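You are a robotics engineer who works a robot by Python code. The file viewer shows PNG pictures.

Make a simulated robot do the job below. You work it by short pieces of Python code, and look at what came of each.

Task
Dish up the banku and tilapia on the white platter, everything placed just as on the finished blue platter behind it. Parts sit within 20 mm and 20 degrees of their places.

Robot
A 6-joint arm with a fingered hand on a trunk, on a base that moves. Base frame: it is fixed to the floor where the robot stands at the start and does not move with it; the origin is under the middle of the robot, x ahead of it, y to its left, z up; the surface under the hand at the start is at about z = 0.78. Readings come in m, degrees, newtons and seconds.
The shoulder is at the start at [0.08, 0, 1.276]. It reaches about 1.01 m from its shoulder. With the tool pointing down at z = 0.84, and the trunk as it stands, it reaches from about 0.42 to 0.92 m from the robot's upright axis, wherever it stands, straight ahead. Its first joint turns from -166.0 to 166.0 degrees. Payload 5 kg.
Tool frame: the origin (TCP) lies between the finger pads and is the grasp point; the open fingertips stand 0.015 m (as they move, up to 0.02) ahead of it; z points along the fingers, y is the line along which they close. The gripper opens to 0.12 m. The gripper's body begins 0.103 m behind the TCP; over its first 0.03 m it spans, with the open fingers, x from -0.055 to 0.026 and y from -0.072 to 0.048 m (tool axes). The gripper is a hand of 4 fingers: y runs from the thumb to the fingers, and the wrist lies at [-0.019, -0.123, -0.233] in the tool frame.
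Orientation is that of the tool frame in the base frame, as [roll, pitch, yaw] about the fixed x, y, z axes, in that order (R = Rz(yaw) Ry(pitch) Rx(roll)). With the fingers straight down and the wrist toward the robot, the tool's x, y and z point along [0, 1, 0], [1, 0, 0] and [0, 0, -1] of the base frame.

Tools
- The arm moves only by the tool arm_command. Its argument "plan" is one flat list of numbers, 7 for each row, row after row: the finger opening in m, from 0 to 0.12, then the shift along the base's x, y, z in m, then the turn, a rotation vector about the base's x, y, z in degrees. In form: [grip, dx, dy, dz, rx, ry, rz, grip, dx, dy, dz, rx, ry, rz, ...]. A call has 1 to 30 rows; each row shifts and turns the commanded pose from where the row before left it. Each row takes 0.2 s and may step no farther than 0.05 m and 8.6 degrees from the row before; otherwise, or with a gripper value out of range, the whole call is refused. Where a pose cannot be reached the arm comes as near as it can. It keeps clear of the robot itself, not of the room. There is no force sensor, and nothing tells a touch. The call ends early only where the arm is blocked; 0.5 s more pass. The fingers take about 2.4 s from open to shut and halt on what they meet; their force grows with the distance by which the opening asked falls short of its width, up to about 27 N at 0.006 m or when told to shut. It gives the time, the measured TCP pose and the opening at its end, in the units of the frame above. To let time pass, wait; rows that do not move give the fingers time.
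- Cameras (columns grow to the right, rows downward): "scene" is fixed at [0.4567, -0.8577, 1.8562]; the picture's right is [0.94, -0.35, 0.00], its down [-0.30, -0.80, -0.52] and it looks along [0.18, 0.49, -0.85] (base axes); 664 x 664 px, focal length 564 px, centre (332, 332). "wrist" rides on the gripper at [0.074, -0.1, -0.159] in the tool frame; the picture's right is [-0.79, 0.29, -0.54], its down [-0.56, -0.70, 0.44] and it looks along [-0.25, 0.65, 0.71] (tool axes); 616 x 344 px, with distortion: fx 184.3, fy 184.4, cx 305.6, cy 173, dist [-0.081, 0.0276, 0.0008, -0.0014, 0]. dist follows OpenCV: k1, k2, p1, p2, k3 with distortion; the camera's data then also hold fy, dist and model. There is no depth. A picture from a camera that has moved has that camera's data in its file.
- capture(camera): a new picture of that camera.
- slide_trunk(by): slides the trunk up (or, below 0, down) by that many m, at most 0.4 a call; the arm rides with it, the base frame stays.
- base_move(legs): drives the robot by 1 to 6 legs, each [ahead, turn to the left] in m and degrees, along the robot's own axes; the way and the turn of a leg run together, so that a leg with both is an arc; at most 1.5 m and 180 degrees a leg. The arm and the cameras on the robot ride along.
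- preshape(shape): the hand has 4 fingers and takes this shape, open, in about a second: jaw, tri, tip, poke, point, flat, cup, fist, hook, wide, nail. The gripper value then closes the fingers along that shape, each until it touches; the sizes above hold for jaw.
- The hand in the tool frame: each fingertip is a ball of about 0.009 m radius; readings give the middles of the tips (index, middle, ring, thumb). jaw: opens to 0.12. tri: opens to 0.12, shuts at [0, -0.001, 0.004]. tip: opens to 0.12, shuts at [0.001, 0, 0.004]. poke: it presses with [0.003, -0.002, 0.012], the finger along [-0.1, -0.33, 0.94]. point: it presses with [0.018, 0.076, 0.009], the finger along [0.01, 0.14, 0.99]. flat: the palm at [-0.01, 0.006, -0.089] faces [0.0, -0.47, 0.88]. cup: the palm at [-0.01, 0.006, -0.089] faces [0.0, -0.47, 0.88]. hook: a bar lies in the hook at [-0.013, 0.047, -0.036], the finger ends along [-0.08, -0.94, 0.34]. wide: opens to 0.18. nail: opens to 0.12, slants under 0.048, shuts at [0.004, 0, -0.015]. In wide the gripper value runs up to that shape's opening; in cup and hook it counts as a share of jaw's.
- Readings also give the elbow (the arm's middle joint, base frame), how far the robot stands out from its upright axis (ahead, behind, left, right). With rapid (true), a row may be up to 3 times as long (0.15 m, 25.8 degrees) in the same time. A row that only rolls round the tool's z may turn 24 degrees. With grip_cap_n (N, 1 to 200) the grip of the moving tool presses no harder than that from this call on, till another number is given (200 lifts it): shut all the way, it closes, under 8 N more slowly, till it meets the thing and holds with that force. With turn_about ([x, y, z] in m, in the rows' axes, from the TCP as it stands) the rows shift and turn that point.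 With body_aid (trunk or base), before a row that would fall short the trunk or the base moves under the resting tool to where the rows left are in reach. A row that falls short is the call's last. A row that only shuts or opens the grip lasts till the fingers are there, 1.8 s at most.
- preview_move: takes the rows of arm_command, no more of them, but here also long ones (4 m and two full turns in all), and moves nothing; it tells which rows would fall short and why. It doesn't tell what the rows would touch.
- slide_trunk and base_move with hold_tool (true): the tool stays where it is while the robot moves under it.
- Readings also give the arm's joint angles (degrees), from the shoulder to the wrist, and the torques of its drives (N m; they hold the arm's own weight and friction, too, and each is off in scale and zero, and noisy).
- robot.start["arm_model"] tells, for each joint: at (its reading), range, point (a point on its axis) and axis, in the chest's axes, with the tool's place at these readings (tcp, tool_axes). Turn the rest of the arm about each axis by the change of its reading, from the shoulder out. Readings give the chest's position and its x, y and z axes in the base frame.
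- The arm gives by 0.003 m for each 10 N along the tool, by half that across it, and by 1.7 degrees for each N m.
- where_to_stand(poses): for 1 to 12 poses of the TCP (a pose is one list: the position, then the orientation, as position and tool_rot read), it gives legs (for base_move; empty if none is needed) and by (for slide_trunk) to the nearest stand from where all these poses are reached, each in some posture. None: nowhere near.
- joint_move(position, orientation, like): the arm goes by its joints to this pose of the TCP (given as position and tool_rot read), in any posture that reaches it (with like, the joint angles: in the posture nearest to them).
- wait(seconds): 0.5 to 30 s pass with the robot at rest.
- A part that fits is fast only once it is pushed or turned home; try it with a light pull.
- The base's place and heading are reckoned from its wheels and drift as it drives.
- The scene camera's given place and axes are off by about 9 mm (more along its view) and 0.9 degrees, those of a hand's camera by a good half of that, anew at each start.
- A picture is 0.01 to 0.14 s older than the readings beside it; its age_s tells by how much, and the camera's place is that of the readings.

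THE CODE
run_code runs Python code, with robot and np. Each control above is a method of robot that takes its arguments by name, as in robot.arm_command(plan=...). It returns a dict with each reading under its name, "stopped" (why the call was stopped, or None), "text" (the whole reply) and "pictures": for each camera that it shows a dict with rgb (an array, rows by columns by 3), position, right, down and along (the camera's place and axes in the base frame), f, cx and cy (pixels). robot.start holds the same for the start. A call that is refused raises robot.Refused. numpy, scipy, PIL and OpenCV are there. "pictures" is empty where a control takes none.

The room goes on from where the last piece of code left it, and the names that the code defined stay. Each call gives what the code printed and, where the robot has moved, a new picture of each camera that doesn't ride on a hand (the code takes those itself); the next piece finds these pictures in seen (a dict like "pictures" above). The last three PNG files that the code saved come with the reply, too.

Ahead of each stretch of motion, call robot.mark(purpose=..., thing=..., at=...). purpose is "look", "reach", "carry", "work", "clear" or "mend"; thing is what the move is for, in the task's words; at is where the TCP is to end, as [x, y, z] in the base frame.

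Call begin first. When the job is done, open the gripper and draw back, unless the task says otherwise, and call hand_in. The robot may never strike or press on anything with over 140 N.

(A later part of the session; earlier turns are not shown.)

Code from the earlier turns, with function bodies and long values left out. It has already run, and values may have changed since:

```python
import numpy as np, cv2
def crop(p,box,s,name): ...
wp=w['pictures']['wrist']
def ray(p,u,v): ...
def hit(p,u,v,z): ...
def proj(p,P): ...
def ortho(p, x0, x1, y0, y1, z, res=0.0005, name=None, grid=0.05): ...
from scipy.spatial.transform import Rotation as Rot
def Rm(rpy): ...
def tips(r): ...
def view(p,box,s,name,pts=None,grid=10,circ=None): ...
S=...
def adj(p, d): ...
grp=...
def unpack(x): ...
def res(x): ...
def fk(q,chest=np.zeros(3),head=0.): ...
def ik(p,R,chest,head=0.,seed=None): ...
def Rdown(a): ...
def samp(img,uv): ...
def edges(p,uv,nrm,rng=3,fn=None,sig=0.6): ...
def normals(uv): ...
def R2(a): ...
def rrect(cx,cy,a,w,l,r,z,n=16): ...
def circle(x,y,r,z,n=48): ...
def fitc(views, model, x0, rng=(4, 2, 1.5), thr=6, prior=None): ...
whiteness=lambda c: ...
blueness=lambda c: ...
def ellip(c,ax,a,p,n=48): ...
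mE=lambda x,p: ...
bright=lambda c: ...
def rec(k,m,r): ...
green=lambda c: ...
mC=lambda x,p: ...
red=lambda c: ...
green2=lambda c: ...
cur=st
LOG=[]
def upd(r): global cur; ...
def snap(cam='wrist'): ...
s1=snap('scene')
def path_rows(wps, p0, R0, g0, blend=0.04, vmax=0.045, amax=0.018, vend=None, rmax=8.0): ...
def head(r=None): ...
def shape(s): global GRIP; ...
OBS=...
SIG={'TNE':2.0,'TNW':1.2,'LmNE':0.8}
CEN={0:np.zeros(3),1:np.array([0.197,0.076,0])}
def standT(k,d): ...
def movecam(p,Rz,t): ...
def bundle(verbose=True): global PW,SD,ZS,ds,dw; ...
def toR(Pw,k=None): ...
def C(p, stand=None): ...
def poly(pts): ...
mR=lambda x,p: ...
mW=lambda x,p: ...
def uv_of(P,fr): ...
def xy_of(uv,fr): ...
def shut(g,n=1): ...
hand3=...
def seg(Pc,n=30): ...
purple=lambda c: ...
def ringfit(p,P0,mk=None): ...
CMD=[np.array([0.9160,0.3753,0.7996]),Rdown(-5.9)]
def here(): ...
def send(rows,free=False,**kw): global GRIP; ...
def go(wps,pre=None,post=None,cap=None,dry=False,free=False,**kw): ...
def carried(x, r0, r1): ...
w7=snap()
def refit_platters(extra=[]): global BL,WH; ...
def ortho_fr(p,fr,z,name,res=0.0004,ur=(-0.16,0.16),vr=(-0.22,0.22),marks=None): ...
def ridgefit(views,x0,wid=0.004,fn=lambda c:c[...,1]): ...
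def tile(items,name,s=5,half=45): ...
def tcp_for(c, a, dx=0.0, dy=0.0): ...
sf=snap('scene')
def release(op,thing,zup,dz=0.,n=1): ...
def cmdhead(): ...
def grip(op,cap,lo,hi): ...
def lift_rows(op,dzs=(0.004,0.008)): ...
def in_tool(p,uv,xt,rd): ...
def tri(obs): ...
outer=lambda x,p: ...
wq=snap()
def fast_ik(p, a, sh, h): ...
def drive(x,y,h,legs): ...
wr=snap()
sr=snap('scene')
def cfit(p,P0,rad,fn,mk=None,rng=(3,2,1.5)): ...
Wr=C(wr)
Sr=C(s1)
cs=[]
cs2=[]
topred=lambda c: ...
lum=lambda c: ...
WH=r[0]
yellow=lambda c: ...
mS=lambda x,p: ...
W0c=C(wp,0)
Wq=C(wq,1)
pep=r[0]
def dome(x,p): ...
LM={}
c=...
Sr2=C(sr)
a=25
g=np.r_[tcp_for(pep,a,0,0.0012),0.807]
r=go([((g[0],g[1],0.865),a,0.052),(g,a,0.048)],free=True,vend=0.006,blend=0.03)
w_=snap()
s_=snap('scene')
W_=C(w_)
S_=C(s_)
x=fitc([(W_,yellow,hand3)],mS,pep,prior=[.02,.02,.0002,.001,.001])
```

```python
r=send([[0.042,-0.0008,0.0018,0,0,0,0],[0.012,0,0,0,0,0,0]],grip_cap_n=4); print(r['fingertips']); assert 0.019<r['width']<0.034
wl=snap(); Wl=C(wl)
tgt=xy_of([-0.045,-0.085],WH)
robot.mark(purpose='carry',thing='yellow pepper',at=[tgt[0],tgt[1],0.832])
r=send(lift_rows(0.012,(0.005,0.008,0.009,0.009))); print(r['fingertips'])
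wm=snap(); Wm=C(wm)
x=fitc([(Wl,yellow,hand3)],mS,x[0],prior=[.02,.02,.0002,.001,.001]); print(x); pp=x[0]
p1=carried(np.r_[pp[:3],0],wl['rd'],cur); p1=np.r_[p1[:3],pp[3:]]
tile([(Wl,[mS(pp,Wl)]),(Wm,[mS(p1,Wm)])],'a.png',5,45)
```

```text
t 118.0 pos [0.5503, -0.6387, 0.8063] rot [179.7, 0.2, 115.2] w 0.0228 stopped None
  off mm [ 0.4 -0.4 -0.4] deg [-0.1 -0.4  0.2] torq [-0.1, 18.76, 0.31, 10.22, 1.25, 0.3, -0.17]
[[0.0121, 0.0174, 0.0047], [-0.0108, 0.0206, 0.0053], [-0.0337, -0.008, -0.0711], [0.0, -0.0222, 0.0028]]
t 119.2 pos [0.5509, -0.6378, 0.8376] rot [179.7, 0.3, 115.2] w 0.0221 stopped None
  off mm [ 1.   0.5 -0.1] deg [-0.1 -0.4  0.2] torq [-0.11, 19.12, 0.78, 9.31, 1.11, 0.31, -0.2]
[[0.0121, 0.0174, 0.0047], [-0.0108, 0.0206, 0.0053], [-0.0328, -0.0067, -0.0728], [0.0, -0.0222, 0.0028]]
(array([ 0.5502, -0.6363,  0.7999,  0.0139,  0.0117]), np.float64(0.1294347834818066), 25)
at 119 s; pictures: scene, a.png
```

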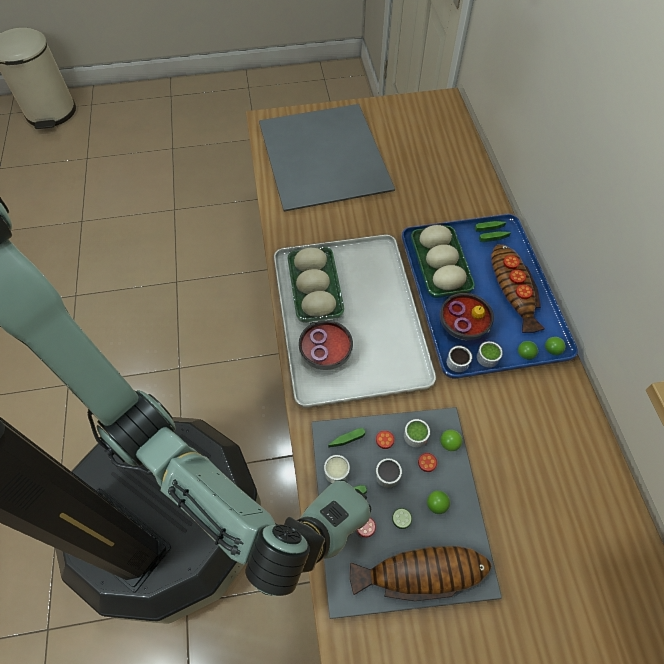

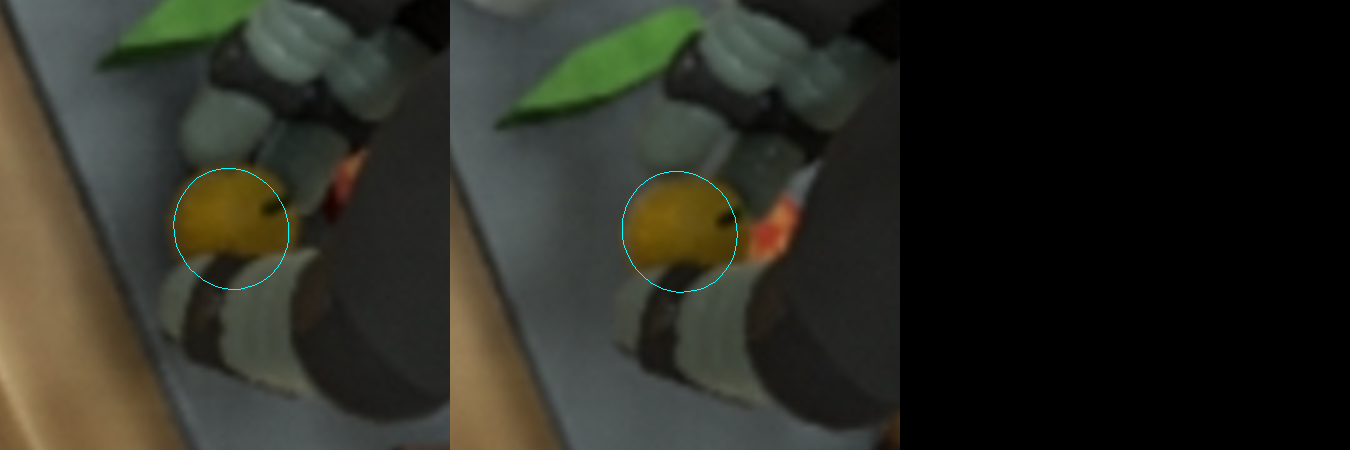

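```python
p0=CMD[0].copy(); a=62; g=np.r_[tcp_for(tgt,a,0.001,0),0.8322]
robot.mark(purpose='carry',thing='yellow pepper',at=g.tolist())
r=go([((p0[0],p0[1],0.868),cmdhead(),0.012),((g[0],g[1],0.868),a,0.012),(g,a,0.012)],vmax=0.04,amax=0.012,vend=0.004,blend=0.025); print(r['fingertips'],r['joint angles'])
wn=snap(); sn=snap('scene'); Wn=C(wn); Sn=C(sn); bc=xy_of([-0.067,-0.086],WH)
view(Wn,(130,60,430,344),3.4,'a.png',circ=[mC([*bc,0.824,0.0575],Wn),mW(WH,Wn),mS([*tgt,0.825,0.0139,0.012],Wn)],grid=0)
```

```text
t 123.1 pos [0.6917, -0.2913, 0.8329] rot [179.8, -0.2, 151.8] w 0.0202 stopped None
  off mm [ 0.4 -0.   0.7] deg [ 0.3  0.1 -0.2] torq [0.28, 14.89, 0.9, 10.37, 1.08, 0.58, -0.31]
[[0.0106, 0.0182, 0.0046], [-0.0118, 0.0191, 0.0055], [-0.0332, -0.0063, -0.0735], [0.0009, -0.0227, 0.0046]] [55.4, 18.1, 0.0, 95.4, 38.2, -104.2, -69.6]
at 123 s; pictures: scene, a.png
```

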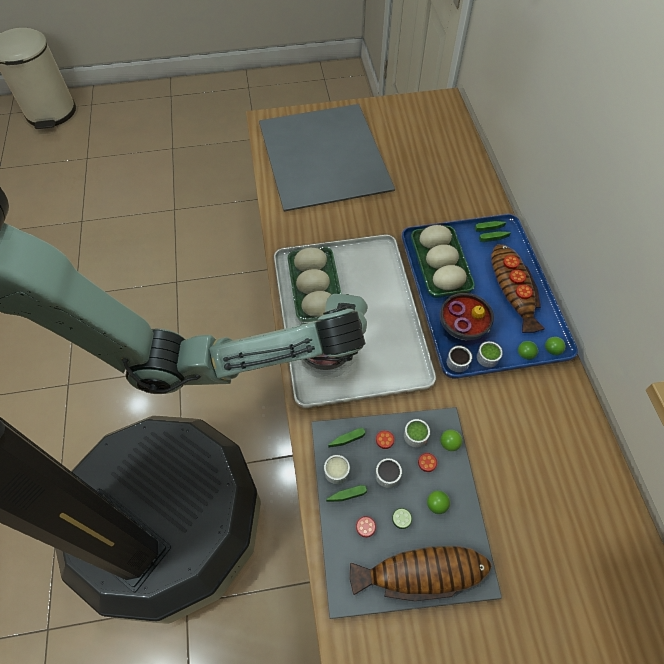

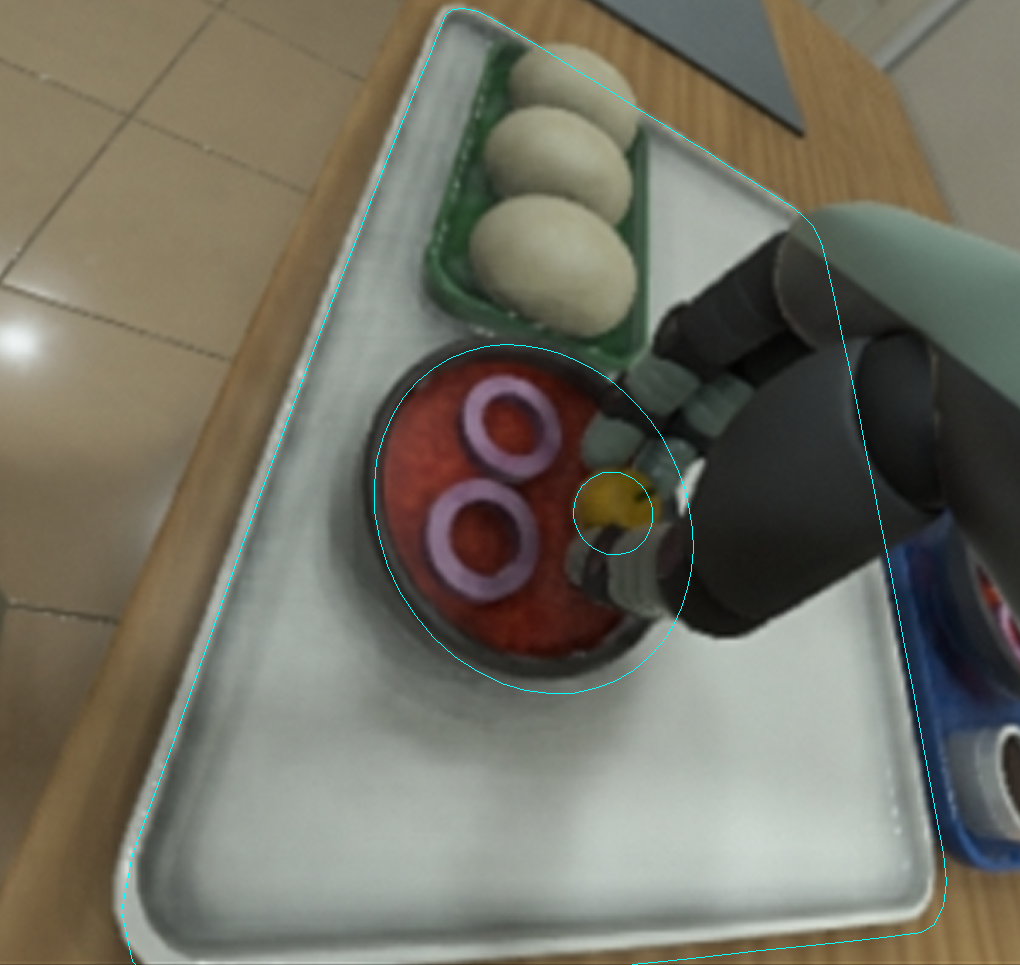

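```python
o2={}; o1={}
for nm,g0 in(('R1',(-0.0794,-0.063)),('R2',(-0.0838,-0.1038))):
    P0=np.r_[xy_of(g0,WH),0.82]
    xs,us=cfit(Sr2,P0,0.018,purple); S[nm]=tuple(us)
    xw,uw=cfit(Wn,P0,0.018,purple,rng=(5,3,1.5)); o2[nm]=tuple(uw)
    xq,uq=cfit(C(wq,1),P0,0.018,purple,rng=(5,3,1.5)); o1[nm]=tuple(uq); print(nm,xs,xw,xq); grp[nm]='Rr'
o2['LmSE']=(130+805.5/3.4-.5,60+133/3.4-.5)
OBS.append((wn,2,o2)); OBS.append((wq,1,o1))
o3={}
for k,rad,fn in (('tA',.017,topred),('tB',.017,topred),('tC',.017,topred),('cuc',.017,lum),('cb',.0243,lum),('cc',.0243,lum),('cg',.0243,lum)):
    P0=toR(PW[k]) if k in PW else hit(Sr,*S[k],ZS['cup'])
    OBS[5][2][k]=tuple(cfit(Wr,P0,rad,fn)[1]); S[k]=tuple(cfit(Sr,P0,rad,fn)[1])
Wp=C(w_); o3['cc']=tuple(cfit(Wp,toR(PW['cc']),0.0243,lum)[1]); OBS.append((w_,2,o3))
assert OBS[5][0] is wr
old={k:toR(PW[k]) for k in('tA','cb','tC')}
bundle()
print({k:(toR(PW[k])-old[k]).round(4) for k in old})
r=fitc([(C(sr),whiteness,None)],mW,[*WH[:5],0.7984],prior=[.1,.1,10,.1,.1,.0001]); print(r); WH=r[0]
Wn=C(wn); bc=xy_of([-0.067,-0.086],WH)
view(Wn,(130,60,430,344),3.4,'a.png',circ=[mC([*bc,0.824,0.0575],Wn),mW(WH,Wn)],grid=0)
```

```text
R1 [ 0.661  -0.2625  0.018 ] [ 0.6579 -0.2603  0.0181] [ 0.6615 -0.2649  0.018 ]
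R2 [ 0.6487 -0.3016  0.018 ] [ 0.6459 -0.2992  0.018 ] [ 0.6495 -0.3037  0.0181]
Traceback (most recent call last):
  File "code58", line 15, in <module>
    assert OBS[5][0] is wr
           ^^^^^^^^^^^^^^^
AssertionError
at 123 s; pictures: none, as the robot has not moved
```

```python
assert OBS[5][0] is w7 and OBS[6][0] is wr
for k in('tA','tB','tC','cuc','cb','cc','cg'): OBS[6][2][k]=OBS[5][2].pop(k)
OBS[5][2]['tA']=(453.6,277.4)
old={k:toR(PW[k]) for k in('tA','cb','tC')}
bundle()
print({k:(toR(PW[k])-old[k]).round(4) for k in old})
r=fitc([(C(sr),whiteness,None)],mW,[*WH[:5],0.7984],prior=[.1,.1,10,.1,.1,.0001]); print(r); WH=r[0]
Wn=C(wn); bc=xy_of([-0.067,-0.086],WH)
view(Wn,(130,60,430,344),3.4,'a.png',circ=[mC([*bc,0.824,0.0575],Wn),mW(WH,Wn)],grid=0)
for k in('tA','tB','tC','cb','cg','cc'): print(k,toR(PW[k]))
```

```text
ds [-0.165   0.3635  0.9319 -0.0009 -0.0003 -0.0029] [0.1204 0.1352 0.146  0.0026 0.0025 0.0026]
dw [ 0.0768 -0.5152 -0.0796 -0.0059  0.0033 -0.0095] [0.1265 0.1022 0.085  0.0008 0.0008 0.0009]
stand {0: array([0., 0., 0.]), 1: array([ 0.0011,  0.0013, -0.7656]), 2: array([-0.0044,  0.004 , -1.0085])} {0: array([0., 0., 0.]), 1: array([0.0013, 0.0021, 0.1367]), 2: array([0.0013, 0.0021, 0.1508])}
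{'Mb': (0.8096, 0.0014), 'Mcb': (0.8144, 0.0022), 'Meye': (0.8051, 0.0018), 'Mpep': (0.8273, 0.0023), 'Mr': (0.8198, 0.0019), 'Mt': (0.8222, 0.0016), 'Rr': (0.8213, 0.0019), 'bk1': (0.8107, 0.0026), 'cup': (0.8186, 0.0014), 'lB': (0.7932, 0.0021), 'mat': (0.7868, 0.0012), 'ringB': (0.7949, 0.0011), 'sl': (0.7949, 0.0015), 'tab': (0.7828, 0.0019)} 30.29536355373992
[('prior', [-0.3, 0.6, 1.6, -0.1, -0.1, -0.3, 0.2, -1.5, -0.2, -1.7, 0.9, -2.7]), ('z', [0.5, 1.5, 0.7])]
{'tA': array([-0.0017,  0.0011,  0.0002]), 'cb': array([-0.0015,  0.0011,  0.0006]), 'tC': array([-0.0008,  0.0011,  0.0002])}
(array([  0.7482,  -0.2144, -11.0233,   0.2994,   0.4201,   0.7984]), np.float64(0.19723389413823827), 90)
tA [ 0.7053 -0.5174  0.7949]
tB [ 0.7636 -0.589   0.7949]
tC [ 0.6061 -0.6583  0.7949]
cb [ 0.6817 -0.5847  0.8186]
cg [ 0.7658 -0.5316  0.8186]
cc [ 0.5927 -0.5437  0.8186]
at 123 s; pictures: a.png
```

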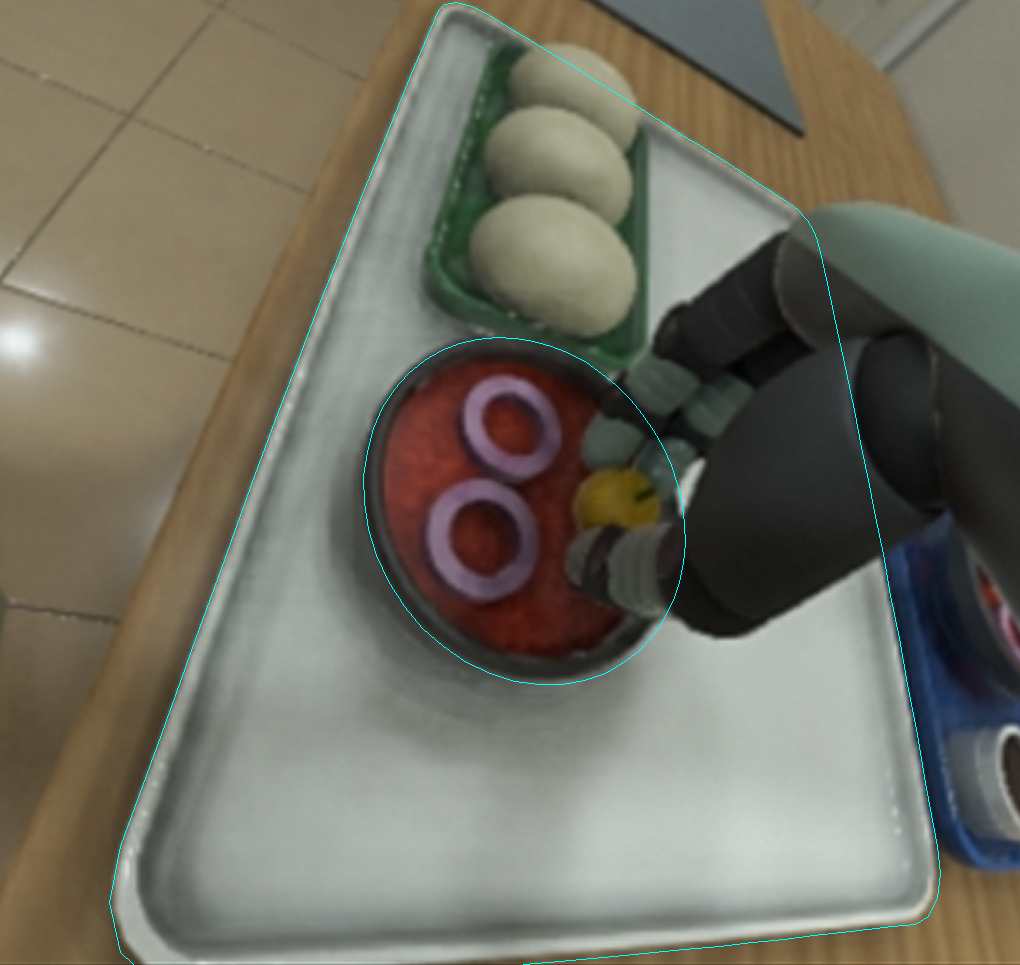

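```python
release(0.034,'yellow pepper',0.87)
p0=CMD[0].copy(); cb=toR(PW['cb']); a=-39; g=np.r_[tcp_for(cb,a,0,0.001),0.8145]
robot.mark(purpose='reach',thing='cup of dark sauce',at=g.tolist())
r=go([((p0[0],p0[1],0.872),cmdhead(),0.036),((g[0],g[1],0.868),a,0.068),(g,a,0.068)],free=True,vend=0.006,blend=0.025); print(r['fingertips'])
w_=snap(); s_=snap('scene'); W_=C(w_); S_=C(s_)
x,_=cfit(W_,cb,0.0243,lum,hand3); print(x,cb)
y=fitc([(S_,yellow,None)],mS,[*xy_of([-0.043,-0.087],WH),0.8255,0.0135,0.012],prior=[.02,.02,.0002,.001,.001]); print(y,uv_of(y[0],WH))
tile([(W_,[mC([*cb,0.0243],W_)]),(S_,[mS(y[0],S_),mC([*bc,0.824,0.0575],S_)])],'a.png',5,50)
```

```text
t 124.4 pos [0.6914, -0.2916, 0.8329] rot [179.8, -0.2, 151.8] w 0.0341 stopped None
  off mm [ 0.1 -0.3  0.7] deg [ 0.3  0.1 -0.2] torq [-0.61, 16.8, 0.99, 9.92, 1.34, 0.76, -0.2]
t 128.9 pos [0.6814, -0.5846, 0.8154] rot [179.9, 0.2, 50.9] w 0.0683 stopped None
  off mm [ 0.4 -0.5  0.9] deg [-0.2  0.  -0.1] torq [0.44, 15.78, 1.07, 11.63, -0.13, 1.55, -0.26]
[[0.0117, 0.0435, 0.005], [-0.0116, 0.0426, 0.0047], [-0.0326, -0.0083, -0.0669], [0.0, -0.0441, 0.0041]]
[ 0.6808 -0.5863  0.0244] [ 0.6817 -0.5847  0.8186]
(array([ 0.6964, -0.287 ,  0.8255,  0.0123,  0.0153]), np.float64(0.1866255705598187), 53) [-0.0369 -0.0811]
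at 129 s; pictures: scene, a.png
```

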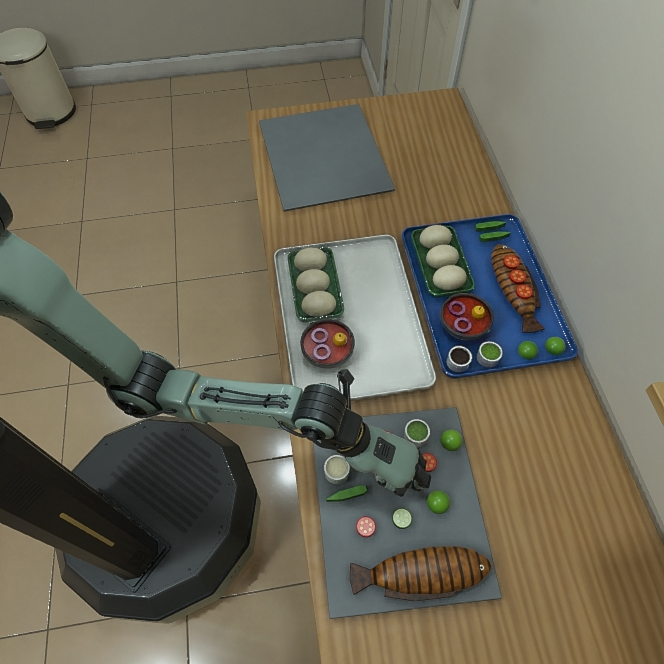

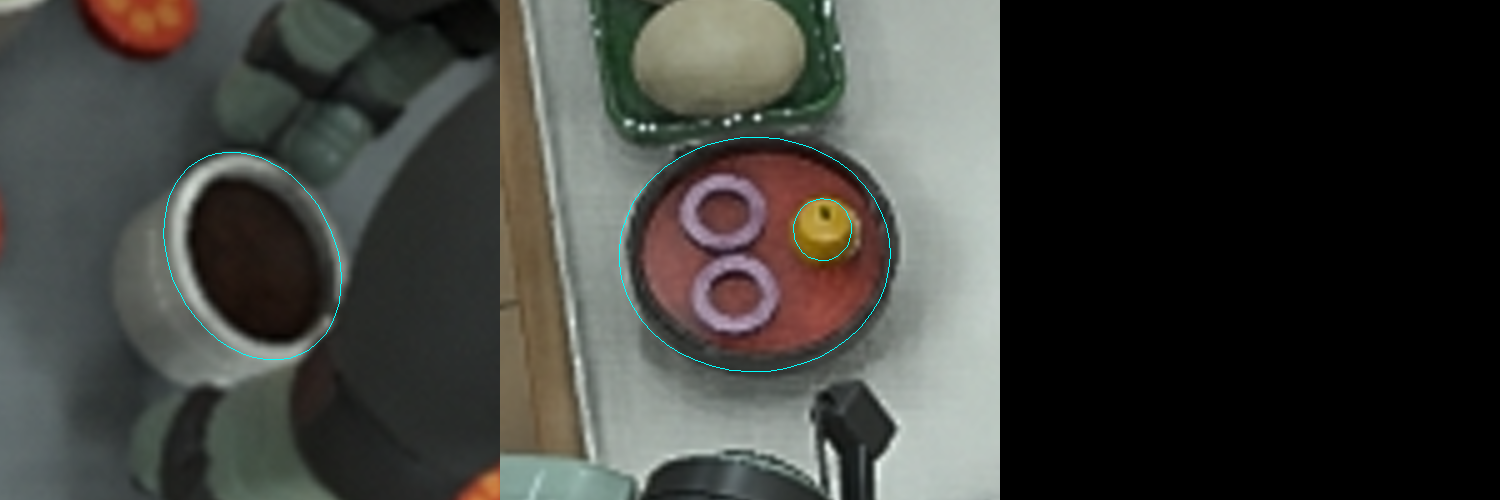

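```python
r=send([[0.06,-0.0009,-0.0011,0,0,0,0],[0.03,0,0,0,0,0,0]],grip_cap_n=7); print(r['fingertips']); assert 0.038<r['width']<0.054
wl=snap()
tgt=xy_of([-0.1085,-0.172],WH); p0=CMD[0].copy(); a=-39; g=np.r_[tcp_for(tgt,a,0,0.0005),0.8118]
robot.mark(purpose='carry',thing='cup of dark sauce',at=g.tolist())
r=go([((p0[0],p0[1],0.862),a,0.03),((g[0],g[1],0.862),a,0.03),(g,a,0.03)],pre=lift_rows(0.03,(0.005,)),vmax=0.035,amax=0.012,vend=0.004,blend=0.025); print(r['fingertips'],r['joint angles'],r['elbow'])
wn=snap(); sn=snap('scene'); Wn=C(wn); Sn=C(sn)
view(Wn,(180,100,430,344),4,'a.png',circ=[mW(WH,Wn),mC([*tgt,0.8158,0.0243],Wn)],grid=0)
print([uv_of(t,WH) for t in tips(cur)])
```

```text
t 130.6 pos [0.679, -0.5846, 0.8151] rot [179.9, 0.2, 50.9] w 0.0409 stopped None
  off mm [-1.2  0.8  0.3] deg [-0.2  0.  -0.1] torq [-0.26, 16.15, 0.19, 11.52, 0.01, 1.63, -0.26]
[[0.0119, 0.0285, 0.005], [-0.0111, 0.0282, 0.005], [-0.0326, -0.0083, -0.071], [0.0001, -0.0328, 0.0026]]
t 134.1 pos [0.608, -0.3615, 0.8118] rot [179.9, 0.2, 50.9] w 0.0404 stopped None
  off mm [-0.4  0.7  0. ] deg [-0.2  0.  -0.1] torq [-0.52, 7.26, 1.19, 10.89, -0.86, 1.58, -0.18]
[[0.0119, 0.0285, 0.005], [-0.0111, 0.0282, 0.005], [-0.0326, -0.0051, -0.0779], [0.0012, -0.0327, 0.0032]] [46.3, -6.5, 0.0, 122.3, -16.3, -82.2, 24.6] [0.1847, -0.2333, 0.9312]
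[array([-0.0788, -0.1741]), array([-0.0898, -0.1942]), array([-0.1293, -0.1972]), array([-0.1378, -0.1547])]
at 134 s; pictures: scene, a.png
```

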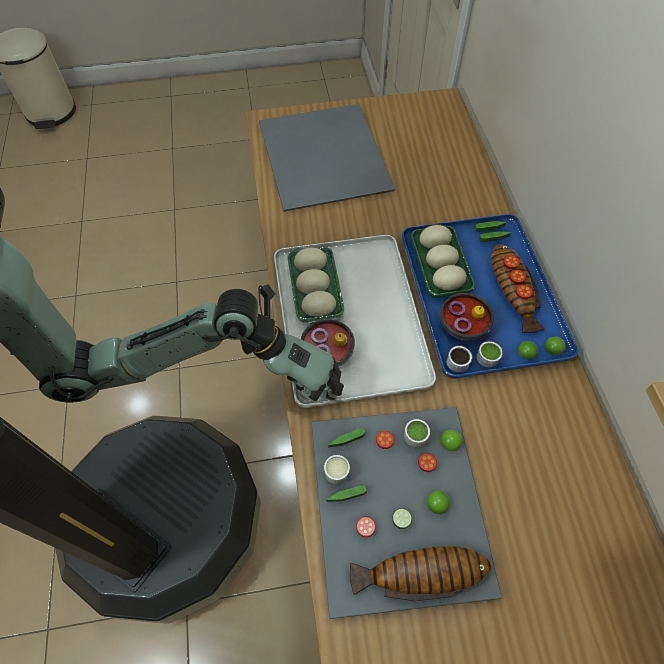

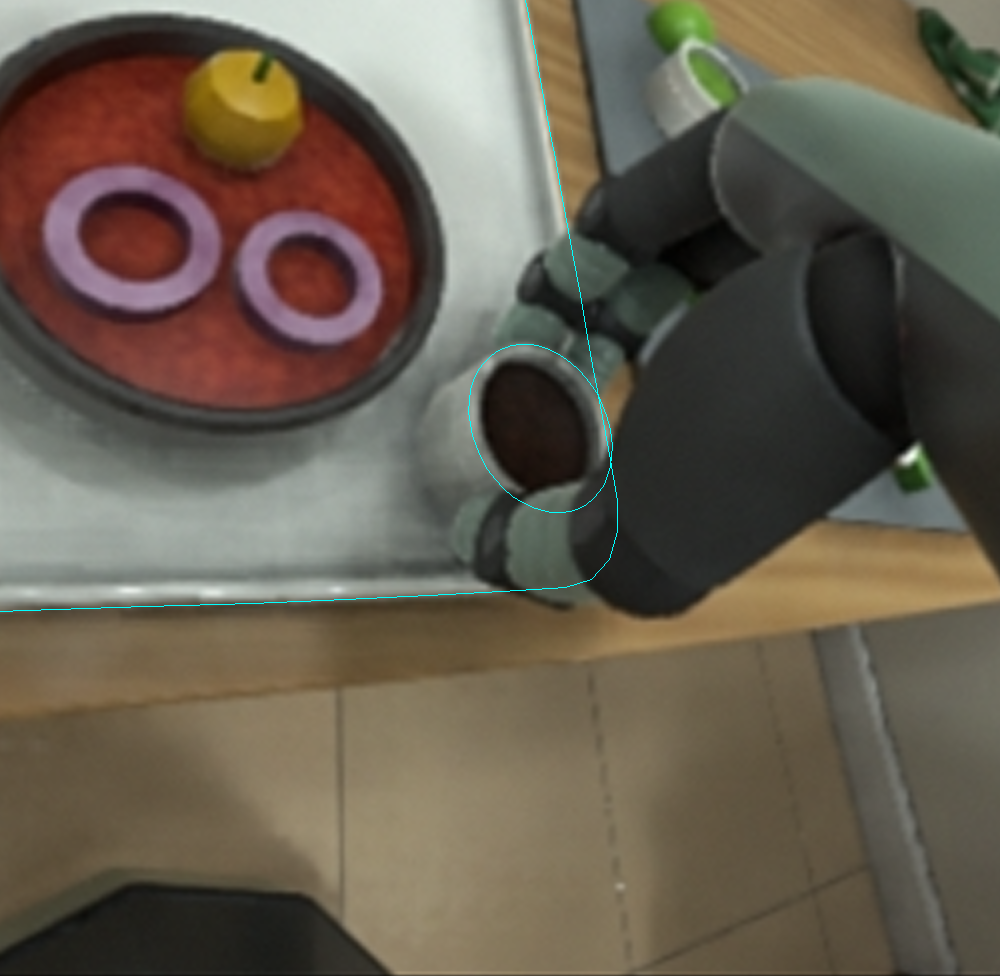

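```python
release(0.054,'cup of dark sauce',0.86)
p0=CMD[0].copy(); cg=toR(PW['cg']); a=10; g=np.r_[tcp_for(cg,a,0,0.001),0.8145]
robot.mark(purpose='reach',thing='cup of green sauce',at=g.tolist())
r=go([((p0[0],p0[1],0.858),cmdhead(),0.055),((g[0],g[1],0.858),a,0.066),(g,a,0.066)],free=True,vend=0.006,blend=0.022); print(r['fingertips'])
w_=snap(); s_=snap('scene'); W_=C(w_); S_=C(s_)
x,_=cfit(W_,cg,0.0243,lum,hand3); print(x,cg)
y,_=cfit(S_,np.r_[tgt,0.8156],0.0243,lum,lambda uv:np.ones(len(uv),bool)); print(uv_of(y,WH))
tile([(W_,[mC([*cg,0.0243],W_)]),(S_,[mC([*tgt,0.8156,0.0243],S_)])],'a.png',5,50)
def in_hand(P,rd=None):
    rd=rd or cur; return Rm(rd['tool_rot']).T@(np.array(P)-np.array(rd['position']))
print(in_hand([x[0],x[1],cg[2]]))
```

```text
t 135.8 pos [0.6097, -0.3633, 0.8127] rot [179.8, 0.2, 50.9] w 0.0532 stopped None
  off mm [ 1.3 -1.1  0.9] deg [-0.3 -0.  -0.1] torq [0.19, 4.75, 1.12, 9.24, -0.51, 0.27, -0.35]
t 138.8 pos [0.7646, -0.5311, 0.8141] rot [-179.9, -0.1, 100.0] w 0.0644 stopped None
  off mm [-0.2  0.7 -0.4] deg [0.1 0.1 0. ] torq [-0.2, 20.75, 1.62, 11.03, 0.9, 1.11, -0.31]
[[0.0112, 0.0408, 0.0057], [-0.0104, 0.042, 0.0049], [-0.0329, -0.0074, -0.0649], [-0.0002, -0.0423, 0.0036]]
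[ 0.766  -0.5318  0.024 ] [ 0.7658 -0.5316  0.8186]
[-0.1095 -0.1703]
[-0.001   0.0012 -0.0045]
at 139 s; pictures: scene, a.png
```

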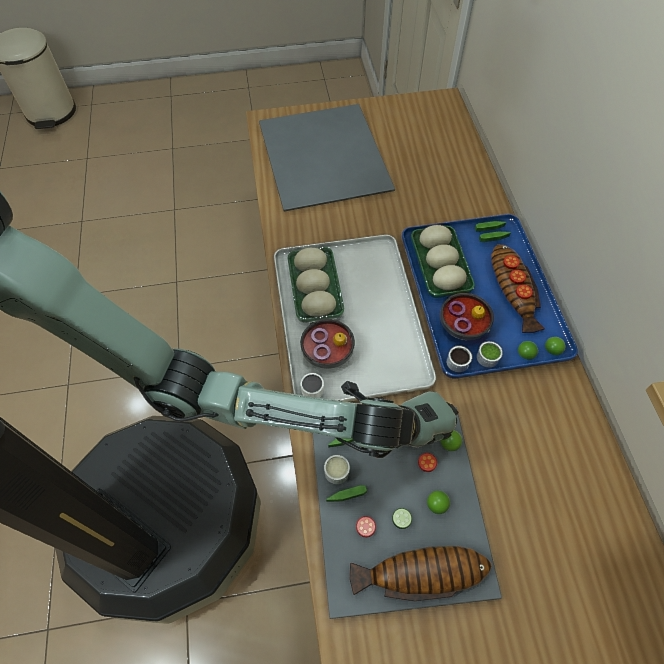

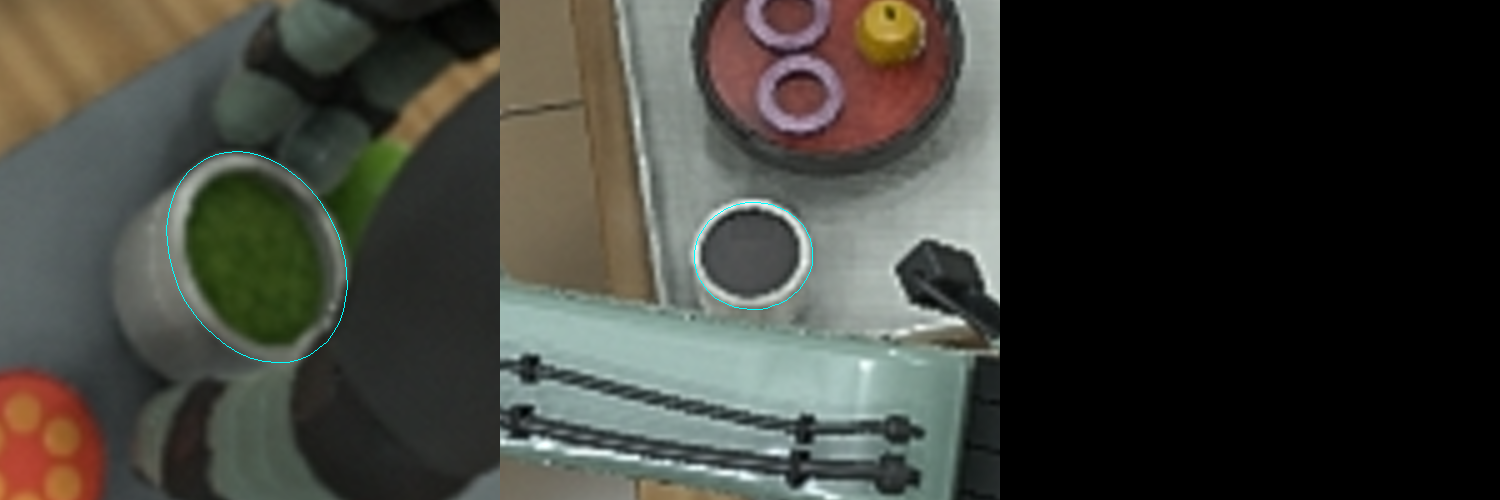

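```python
r=grip(0.03,7,0.038,0.054)
tgt=xy_of([-0.042,-0.1735],WH); p0=CMD[0].copy(); a=21; g=np.r_[tcp_for(tgt,a,0,0.0),0.8117]
robot.mark(purpose='carry',thing='cup of green sauce',at=g.tolist())
r=go([((p0[0],p0[1],0.855),cmdhead(),0.03),((g[0],g[1],0.855),a,0.03),(g,a,0.03)],pre=lift_rows(0.03,(0.005,)),vmax=0.035,amax=0.012,vend=0.004,blend=0.022); print(r['fingertips'])
wn=snap(); sn=snap('scene'); Wn=C(wn); Sn=C(sn)
view(Wn,(180,100,430,344),4,'a.png',circ=[mW(WH,Wn),mC([*tgt,0.8158,0.0243],Wn)],grid=0)
print([uv_of(t,WH) for t in tips(cur)])
Wr=C(wr); Sr=C(s1)
for k in('lA','lB'):
    r=fitc([(Sr,green,None),(Wr,green,None)],dome,LM[k],prior=[.02,.02,.003,.01,.01]); print(k,r); LM[k]=r[0]
ortho_fr(Wr,np.array([0.62,-0.54,0]),0.8005,'b.png',0.0002,(-0.08,0.08),(-0.08,0.07));
```

```text
t 140.3 pos [0.7646, -0.5311, 0.8143] rot [-179.9, 0.0, 100.0] w 0.0399 stopped None
  off mm [-0.2  0.5 -0.1] deg [-0.   0.1  0. ] torq [0.16, 21.78, 0.98, 11.65, 0.98, 0.94, -0.25]
[[0.0109, 0.0279, 0.0048], [-0.0122, 0.0281, 0.0048], [-0.0332, -0.0079, -0.0721], [0.0005, -0.032, 0.0025]]
t 143.7 pos [0.6734, -0.3784, 0.8122] rot [179.8, -0.2, 111.1] w 0.0383 stopped None
  off mm [-0.4 -1.7  0.5] deg [ 0.3 -0.1  0.1] torq [-0.26, 12.81, 1.69, 10.57, 0.8, 1.01, -0.15]
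[[0.0109, 0.0279, 0.0048], [-0.0122, 0.0281, 0.0048], [-0.0332, -0.0044, -0.0767], [-0.0014, -0.0318, 0.0046]]
[array([-0.0242, -0.1512]), array([-0.0118, -0.1706]), array([-0.0282, -0.2061]), array([-0.0683, -0.1933])]
lA (array([ 0.8269, -0.5655,  0.7907,  0.0205,  0.0222]), np.float64(0.2908497180403344), 101)
lB (array([ 0.7496, -0.665 ,  0.7913,  0.0202,  0.0223]), np.float64(0.19699445909563276), 101)
at 144 s; pictures: scene, a.png, b.png
```

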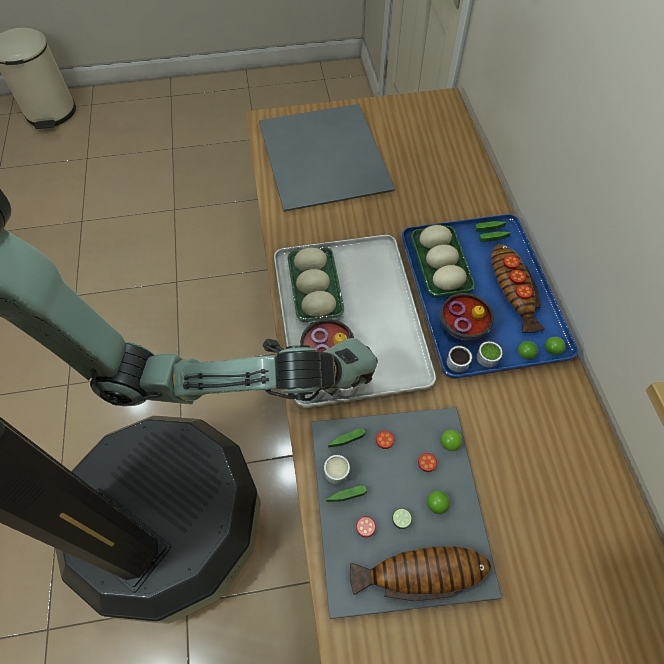

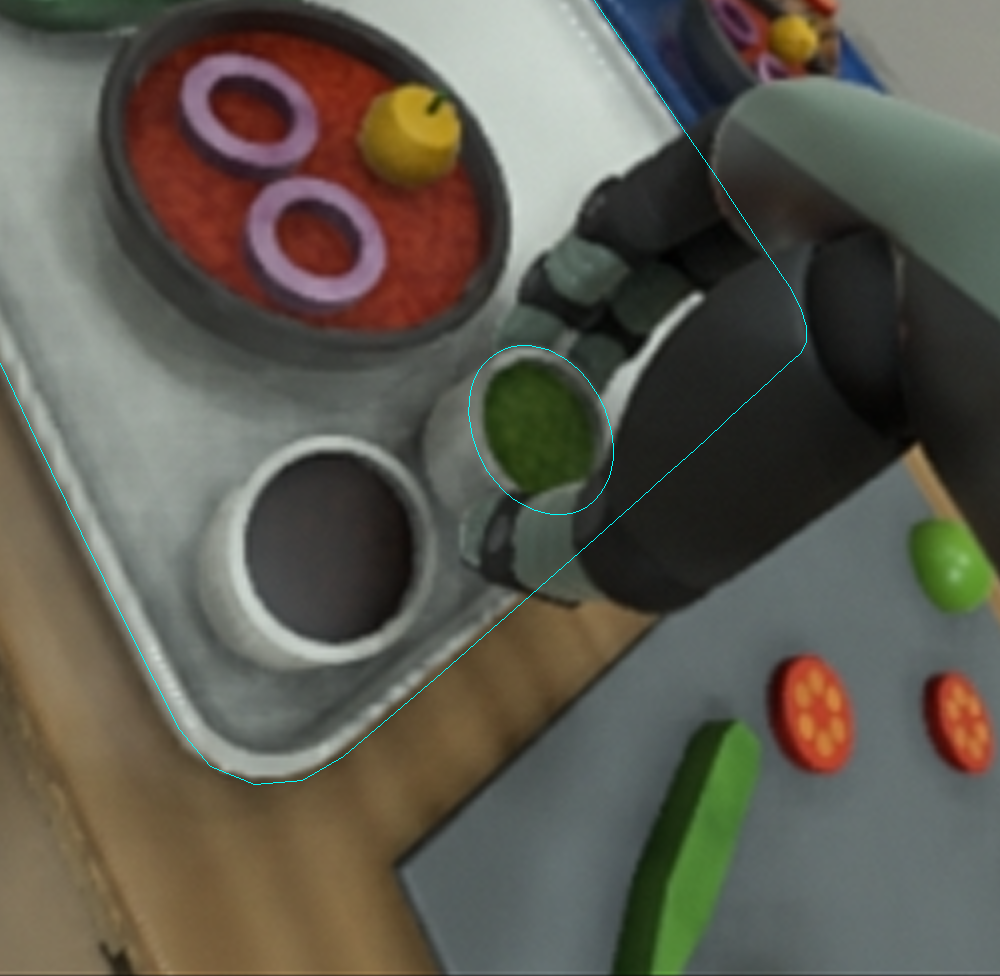

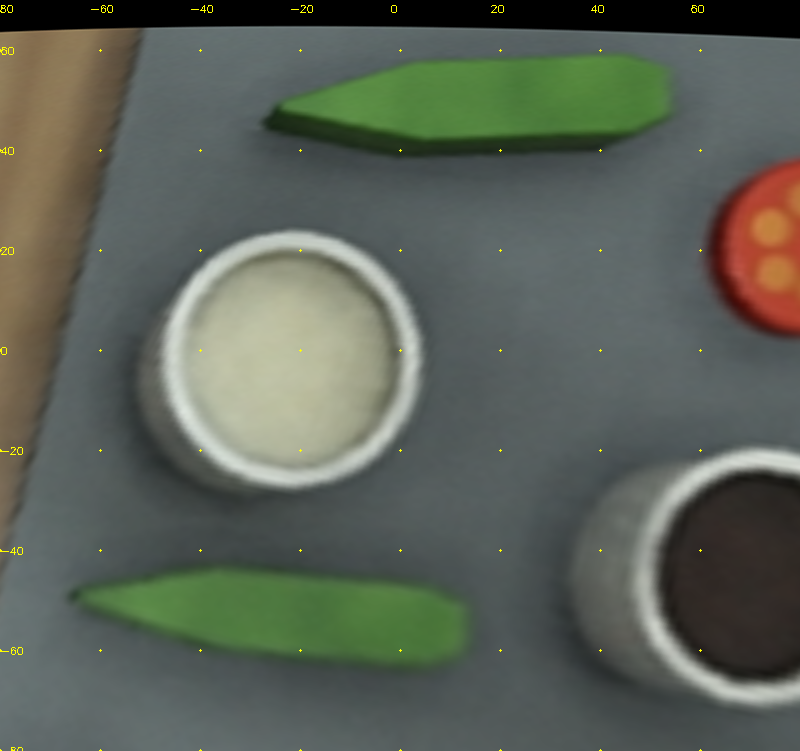

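```python
print([(i,p['cam'],p['rd']['t'],p['rd']['shape'],p['rd']['width']) for i,p in enumerate(LOG)][-22:])
pw=[p for p in LOG if p['cam']=='wrist' and abs(p['rd']['t']-123.1)<0.05][0]
view(C(pw),(275,160,385,270),8,'a.png',proj(C(pw),tips(pw['rd'])))
ps=[p for p in LOG if p['cam']=='scene' and abs(p['rd']['t']-62.6)<0.05][0]
pw2=[p for p in LOG if p['cam']=='wrist' and abs(p['rd']['t']-143.7)<0.05][0]
view(C(pw2),(275,160,385,270),8,'b.png',proj(C(pw2),tips(pw2['rd'])))
view(C(sf),(260,130,340,200),11,'c.png')
```

```text
[(53, 'wrist', 94.7, 'nail', 0.0361), (54, 'wrist', 100.4, 'nail', 0.0286), (55, 'scene', 100.4, 'nail', 0.0286), (56, 'wrist', 103.3, 'nail', 0.0451), (57, 'scene', 103.3, 'nail', 0.0451), (58, 'wrist', 111.7, 'nail', 0.0451), (59, 'scene', 111.7, 'nail', 0.0451), (60, 'wrist', 116.3, 'tri', 0.0477), (61, 'scene', 116.3, 'tri', 0.0477), (62, 'wrist', 118.0, 'tri', 0.0228), (63, 'wrist', 119.2, 'tri', 0.0221), (64, 'wrist', 123.1, 'tri', 0.0202), (65, 'scene', 123.1, 'tri', 0.0202), (66, 'wrist', 128.9, 'tri', 0.0683), (67, 'scene', 128.9, 'tri', 0.0683), (68, 'wrist', 130.6, 'tri', 0.0409), (69, 'wrist', 134.1, 'tri', 0.0404), (70, 'scene', 134.1, 'tri', 0.0404), (71, 'wrist', 138.8, 'tri', 0.0644), (72, 'scene', 138.8, 'tri', 0.0644), (73, 'wrist', 143.7, 'tri', 0.0383), (74, 'scene', 143.7, 'tri', 0.0383)]
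at 144 s; pictures: a.png, b.png, c.png
```

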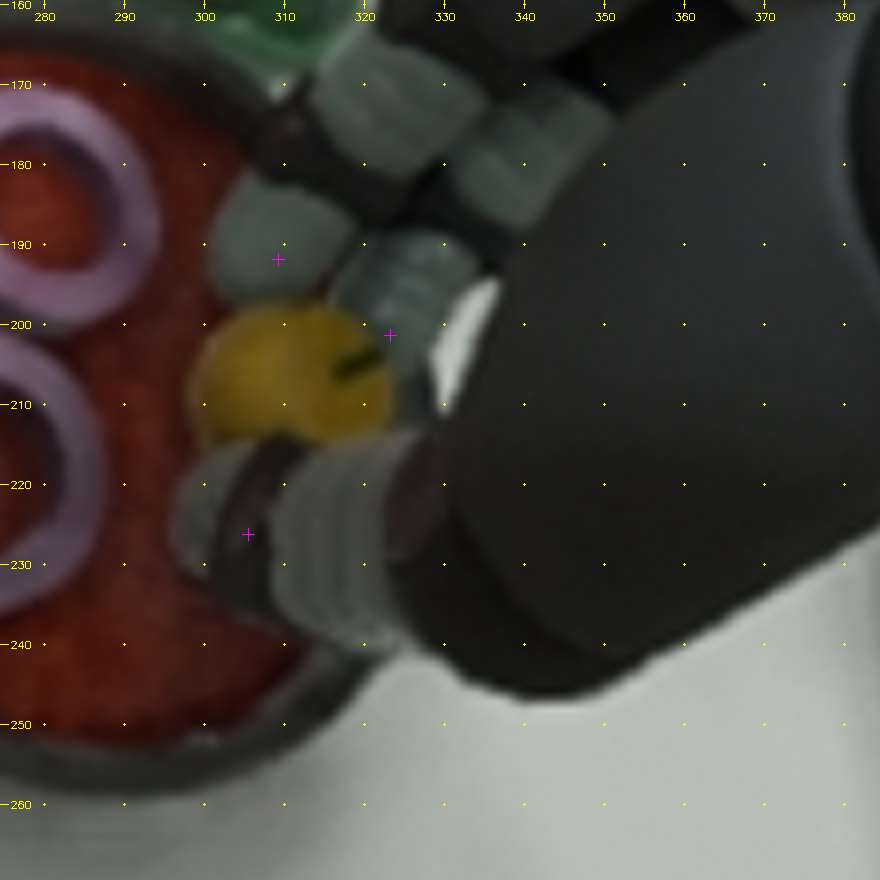

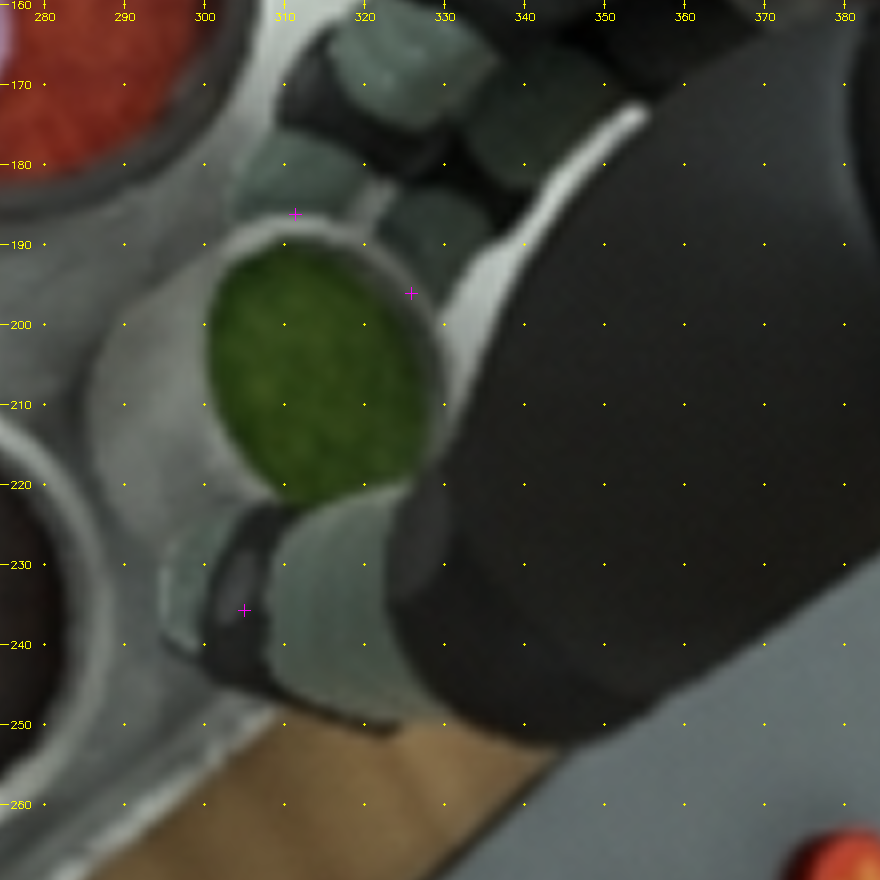

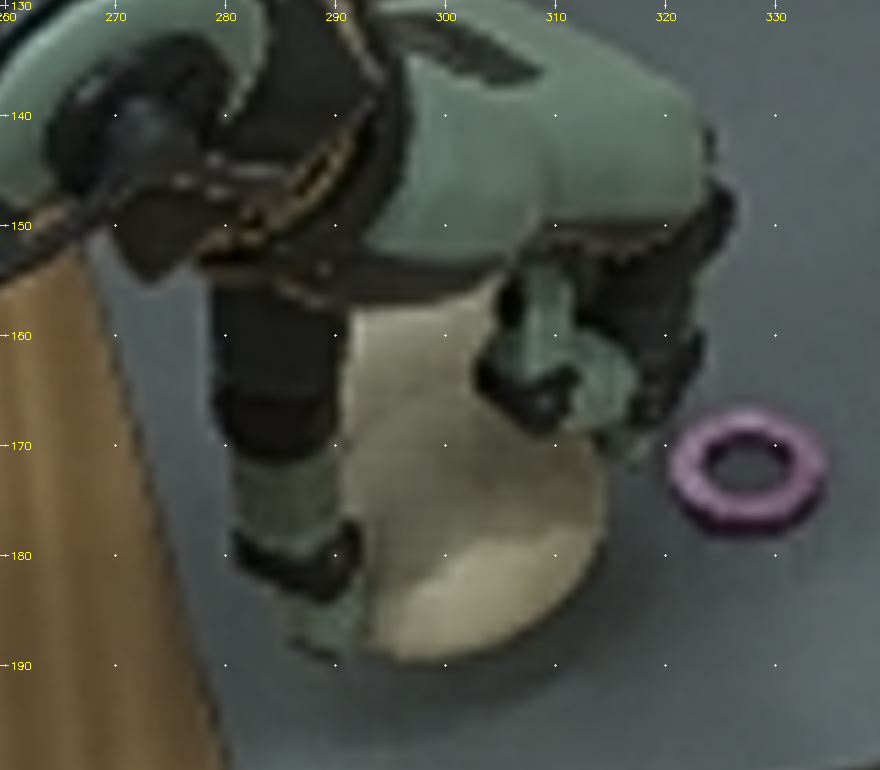

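```python
P1=C(pw)
for nm,uv in(('thumb knuckle axis',(305.8,222.5)),('thumb knuckle outer',(303,234)),('index knuckle axis',(310.5,176))):
    print(nm,[in_tool(P1,uv,xt,pw['rd']).round(4).tolist() for xt in((0.011,0.013,0.015) if 'thumb' in nm else (0.018,0.02,0.022))])
print(pw['rd']['fingertips'])
```

```text
thumb knuckle axis [[0.011, -0.0291, -0.0141], [0.013, -0.0314, -0.0183], [0.015, -0.0337, -0.0224]]
thumb knuckle outer [[0.011, -0.0417, -0.0162], [0.013, -0.0436, -0.0204], [0.015, -0.0456, -0.0245]]
index knuckle axis [[0.018, 0.0369, 0.0009], [0.02, 0.0322, -0.0043], [0.022, 0.0275, -0.0094]]
[[0.0106, 0.0182, 0.0046], [-0.0118, 0.0191, 0.0055], [-0.0332, -0.0063, -0.0735], [0.0009, -0.0227, 0.0046]]
at 144 s; pictures: none, as the robot has not moved
```

```python
def Rt(a,phi): return Rdown(a)@Rot.from_euler('x',-phi,degrees=True).as_matrix()   # phi>0: fingers' side up
def tcp3(P,R,t): return np.array(P)-R@np.array(t)
release(0.053,'cup of green sauce',0.86)
p0=CMD[0].copy(); L=LM['lA']; a=-11; R=Rt(a,1.5); g=tcp3([L[0],L[1],0.7972],R,[0,0.001,0.0042])
robot.mark(purpose='reach',thing='first lime half',at=g.tolist())
r=go([((p0[0],p0[1],0.85),cmdhead(),0.054),((g[0],g[1],0.85),R,0.06),(g,R,0.06)],free=True,vend=0.005,blend=0.022); print(r['fingertips'],tips(r))
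w_=snap(); s_=snap('scene'); W_=C(w_); S_=C(s_)
x=fitc([(W_,green,hand3)],dome,L,prior=[.02,.02,.0003,.0003,.0003]); print(x,in_hand([x[0][0],x[0][1],0.797]))
y,_=cfit(S_,np.r_[tgt,0.8156],0.0243,lum); print(uv_of(y,WH))
tile([(W_,[dome(L,W_)]),(S_,[mC([*tgt,0.8156,0.0243],S_)])],'a.png',6,45)
```

```text
t 145.3 pos [0.6732, -0.3784, 0.8124] rot [179.8, -0.1, 111.1] w 0.0517 stopped None
  off mm [-0.6 -1.7  0.7] deg [ 0.2 -0.2  0.1] torq [0.25, 12.93, 0.36, 11.17, 0.87, 1.05, -0.16]
t 148.1 pos [0.8252, -0.5665, 0.8034] rot [178.3, 0.0, 79.1] w 0.0581 stopped None
  off mm [-0.6 -1.2  2. ] deg [-0.  -0.2  0.1] torq [0.0, 19.86, 1.53, 9.95, 0.19, 1.25, -0.24]
[[0.0125, 0.0386, 0.005], [-0.0106, 0.0389, 0.0054], [-0.0337, -0.0086, -0.0658], [0.0003, -0.04, 0.0037]] [[ 0.8656 -0.5615  0.7995]
 [ 0.8615 -0.5843  0.7992]
 [ 0.8085 -0.5976  0.8689]
 [ 0.7861 -0.5587  0.7985]]
(array([ 0.8261, -0.5648,  0.7908,  0.0214,  0.0223]), np.float64(0.14405262028130347), 24) [0.0018 0.0004 0.0064]
[-0.041  -0.1741]
at 148 s; pictures: scene, a.png
```

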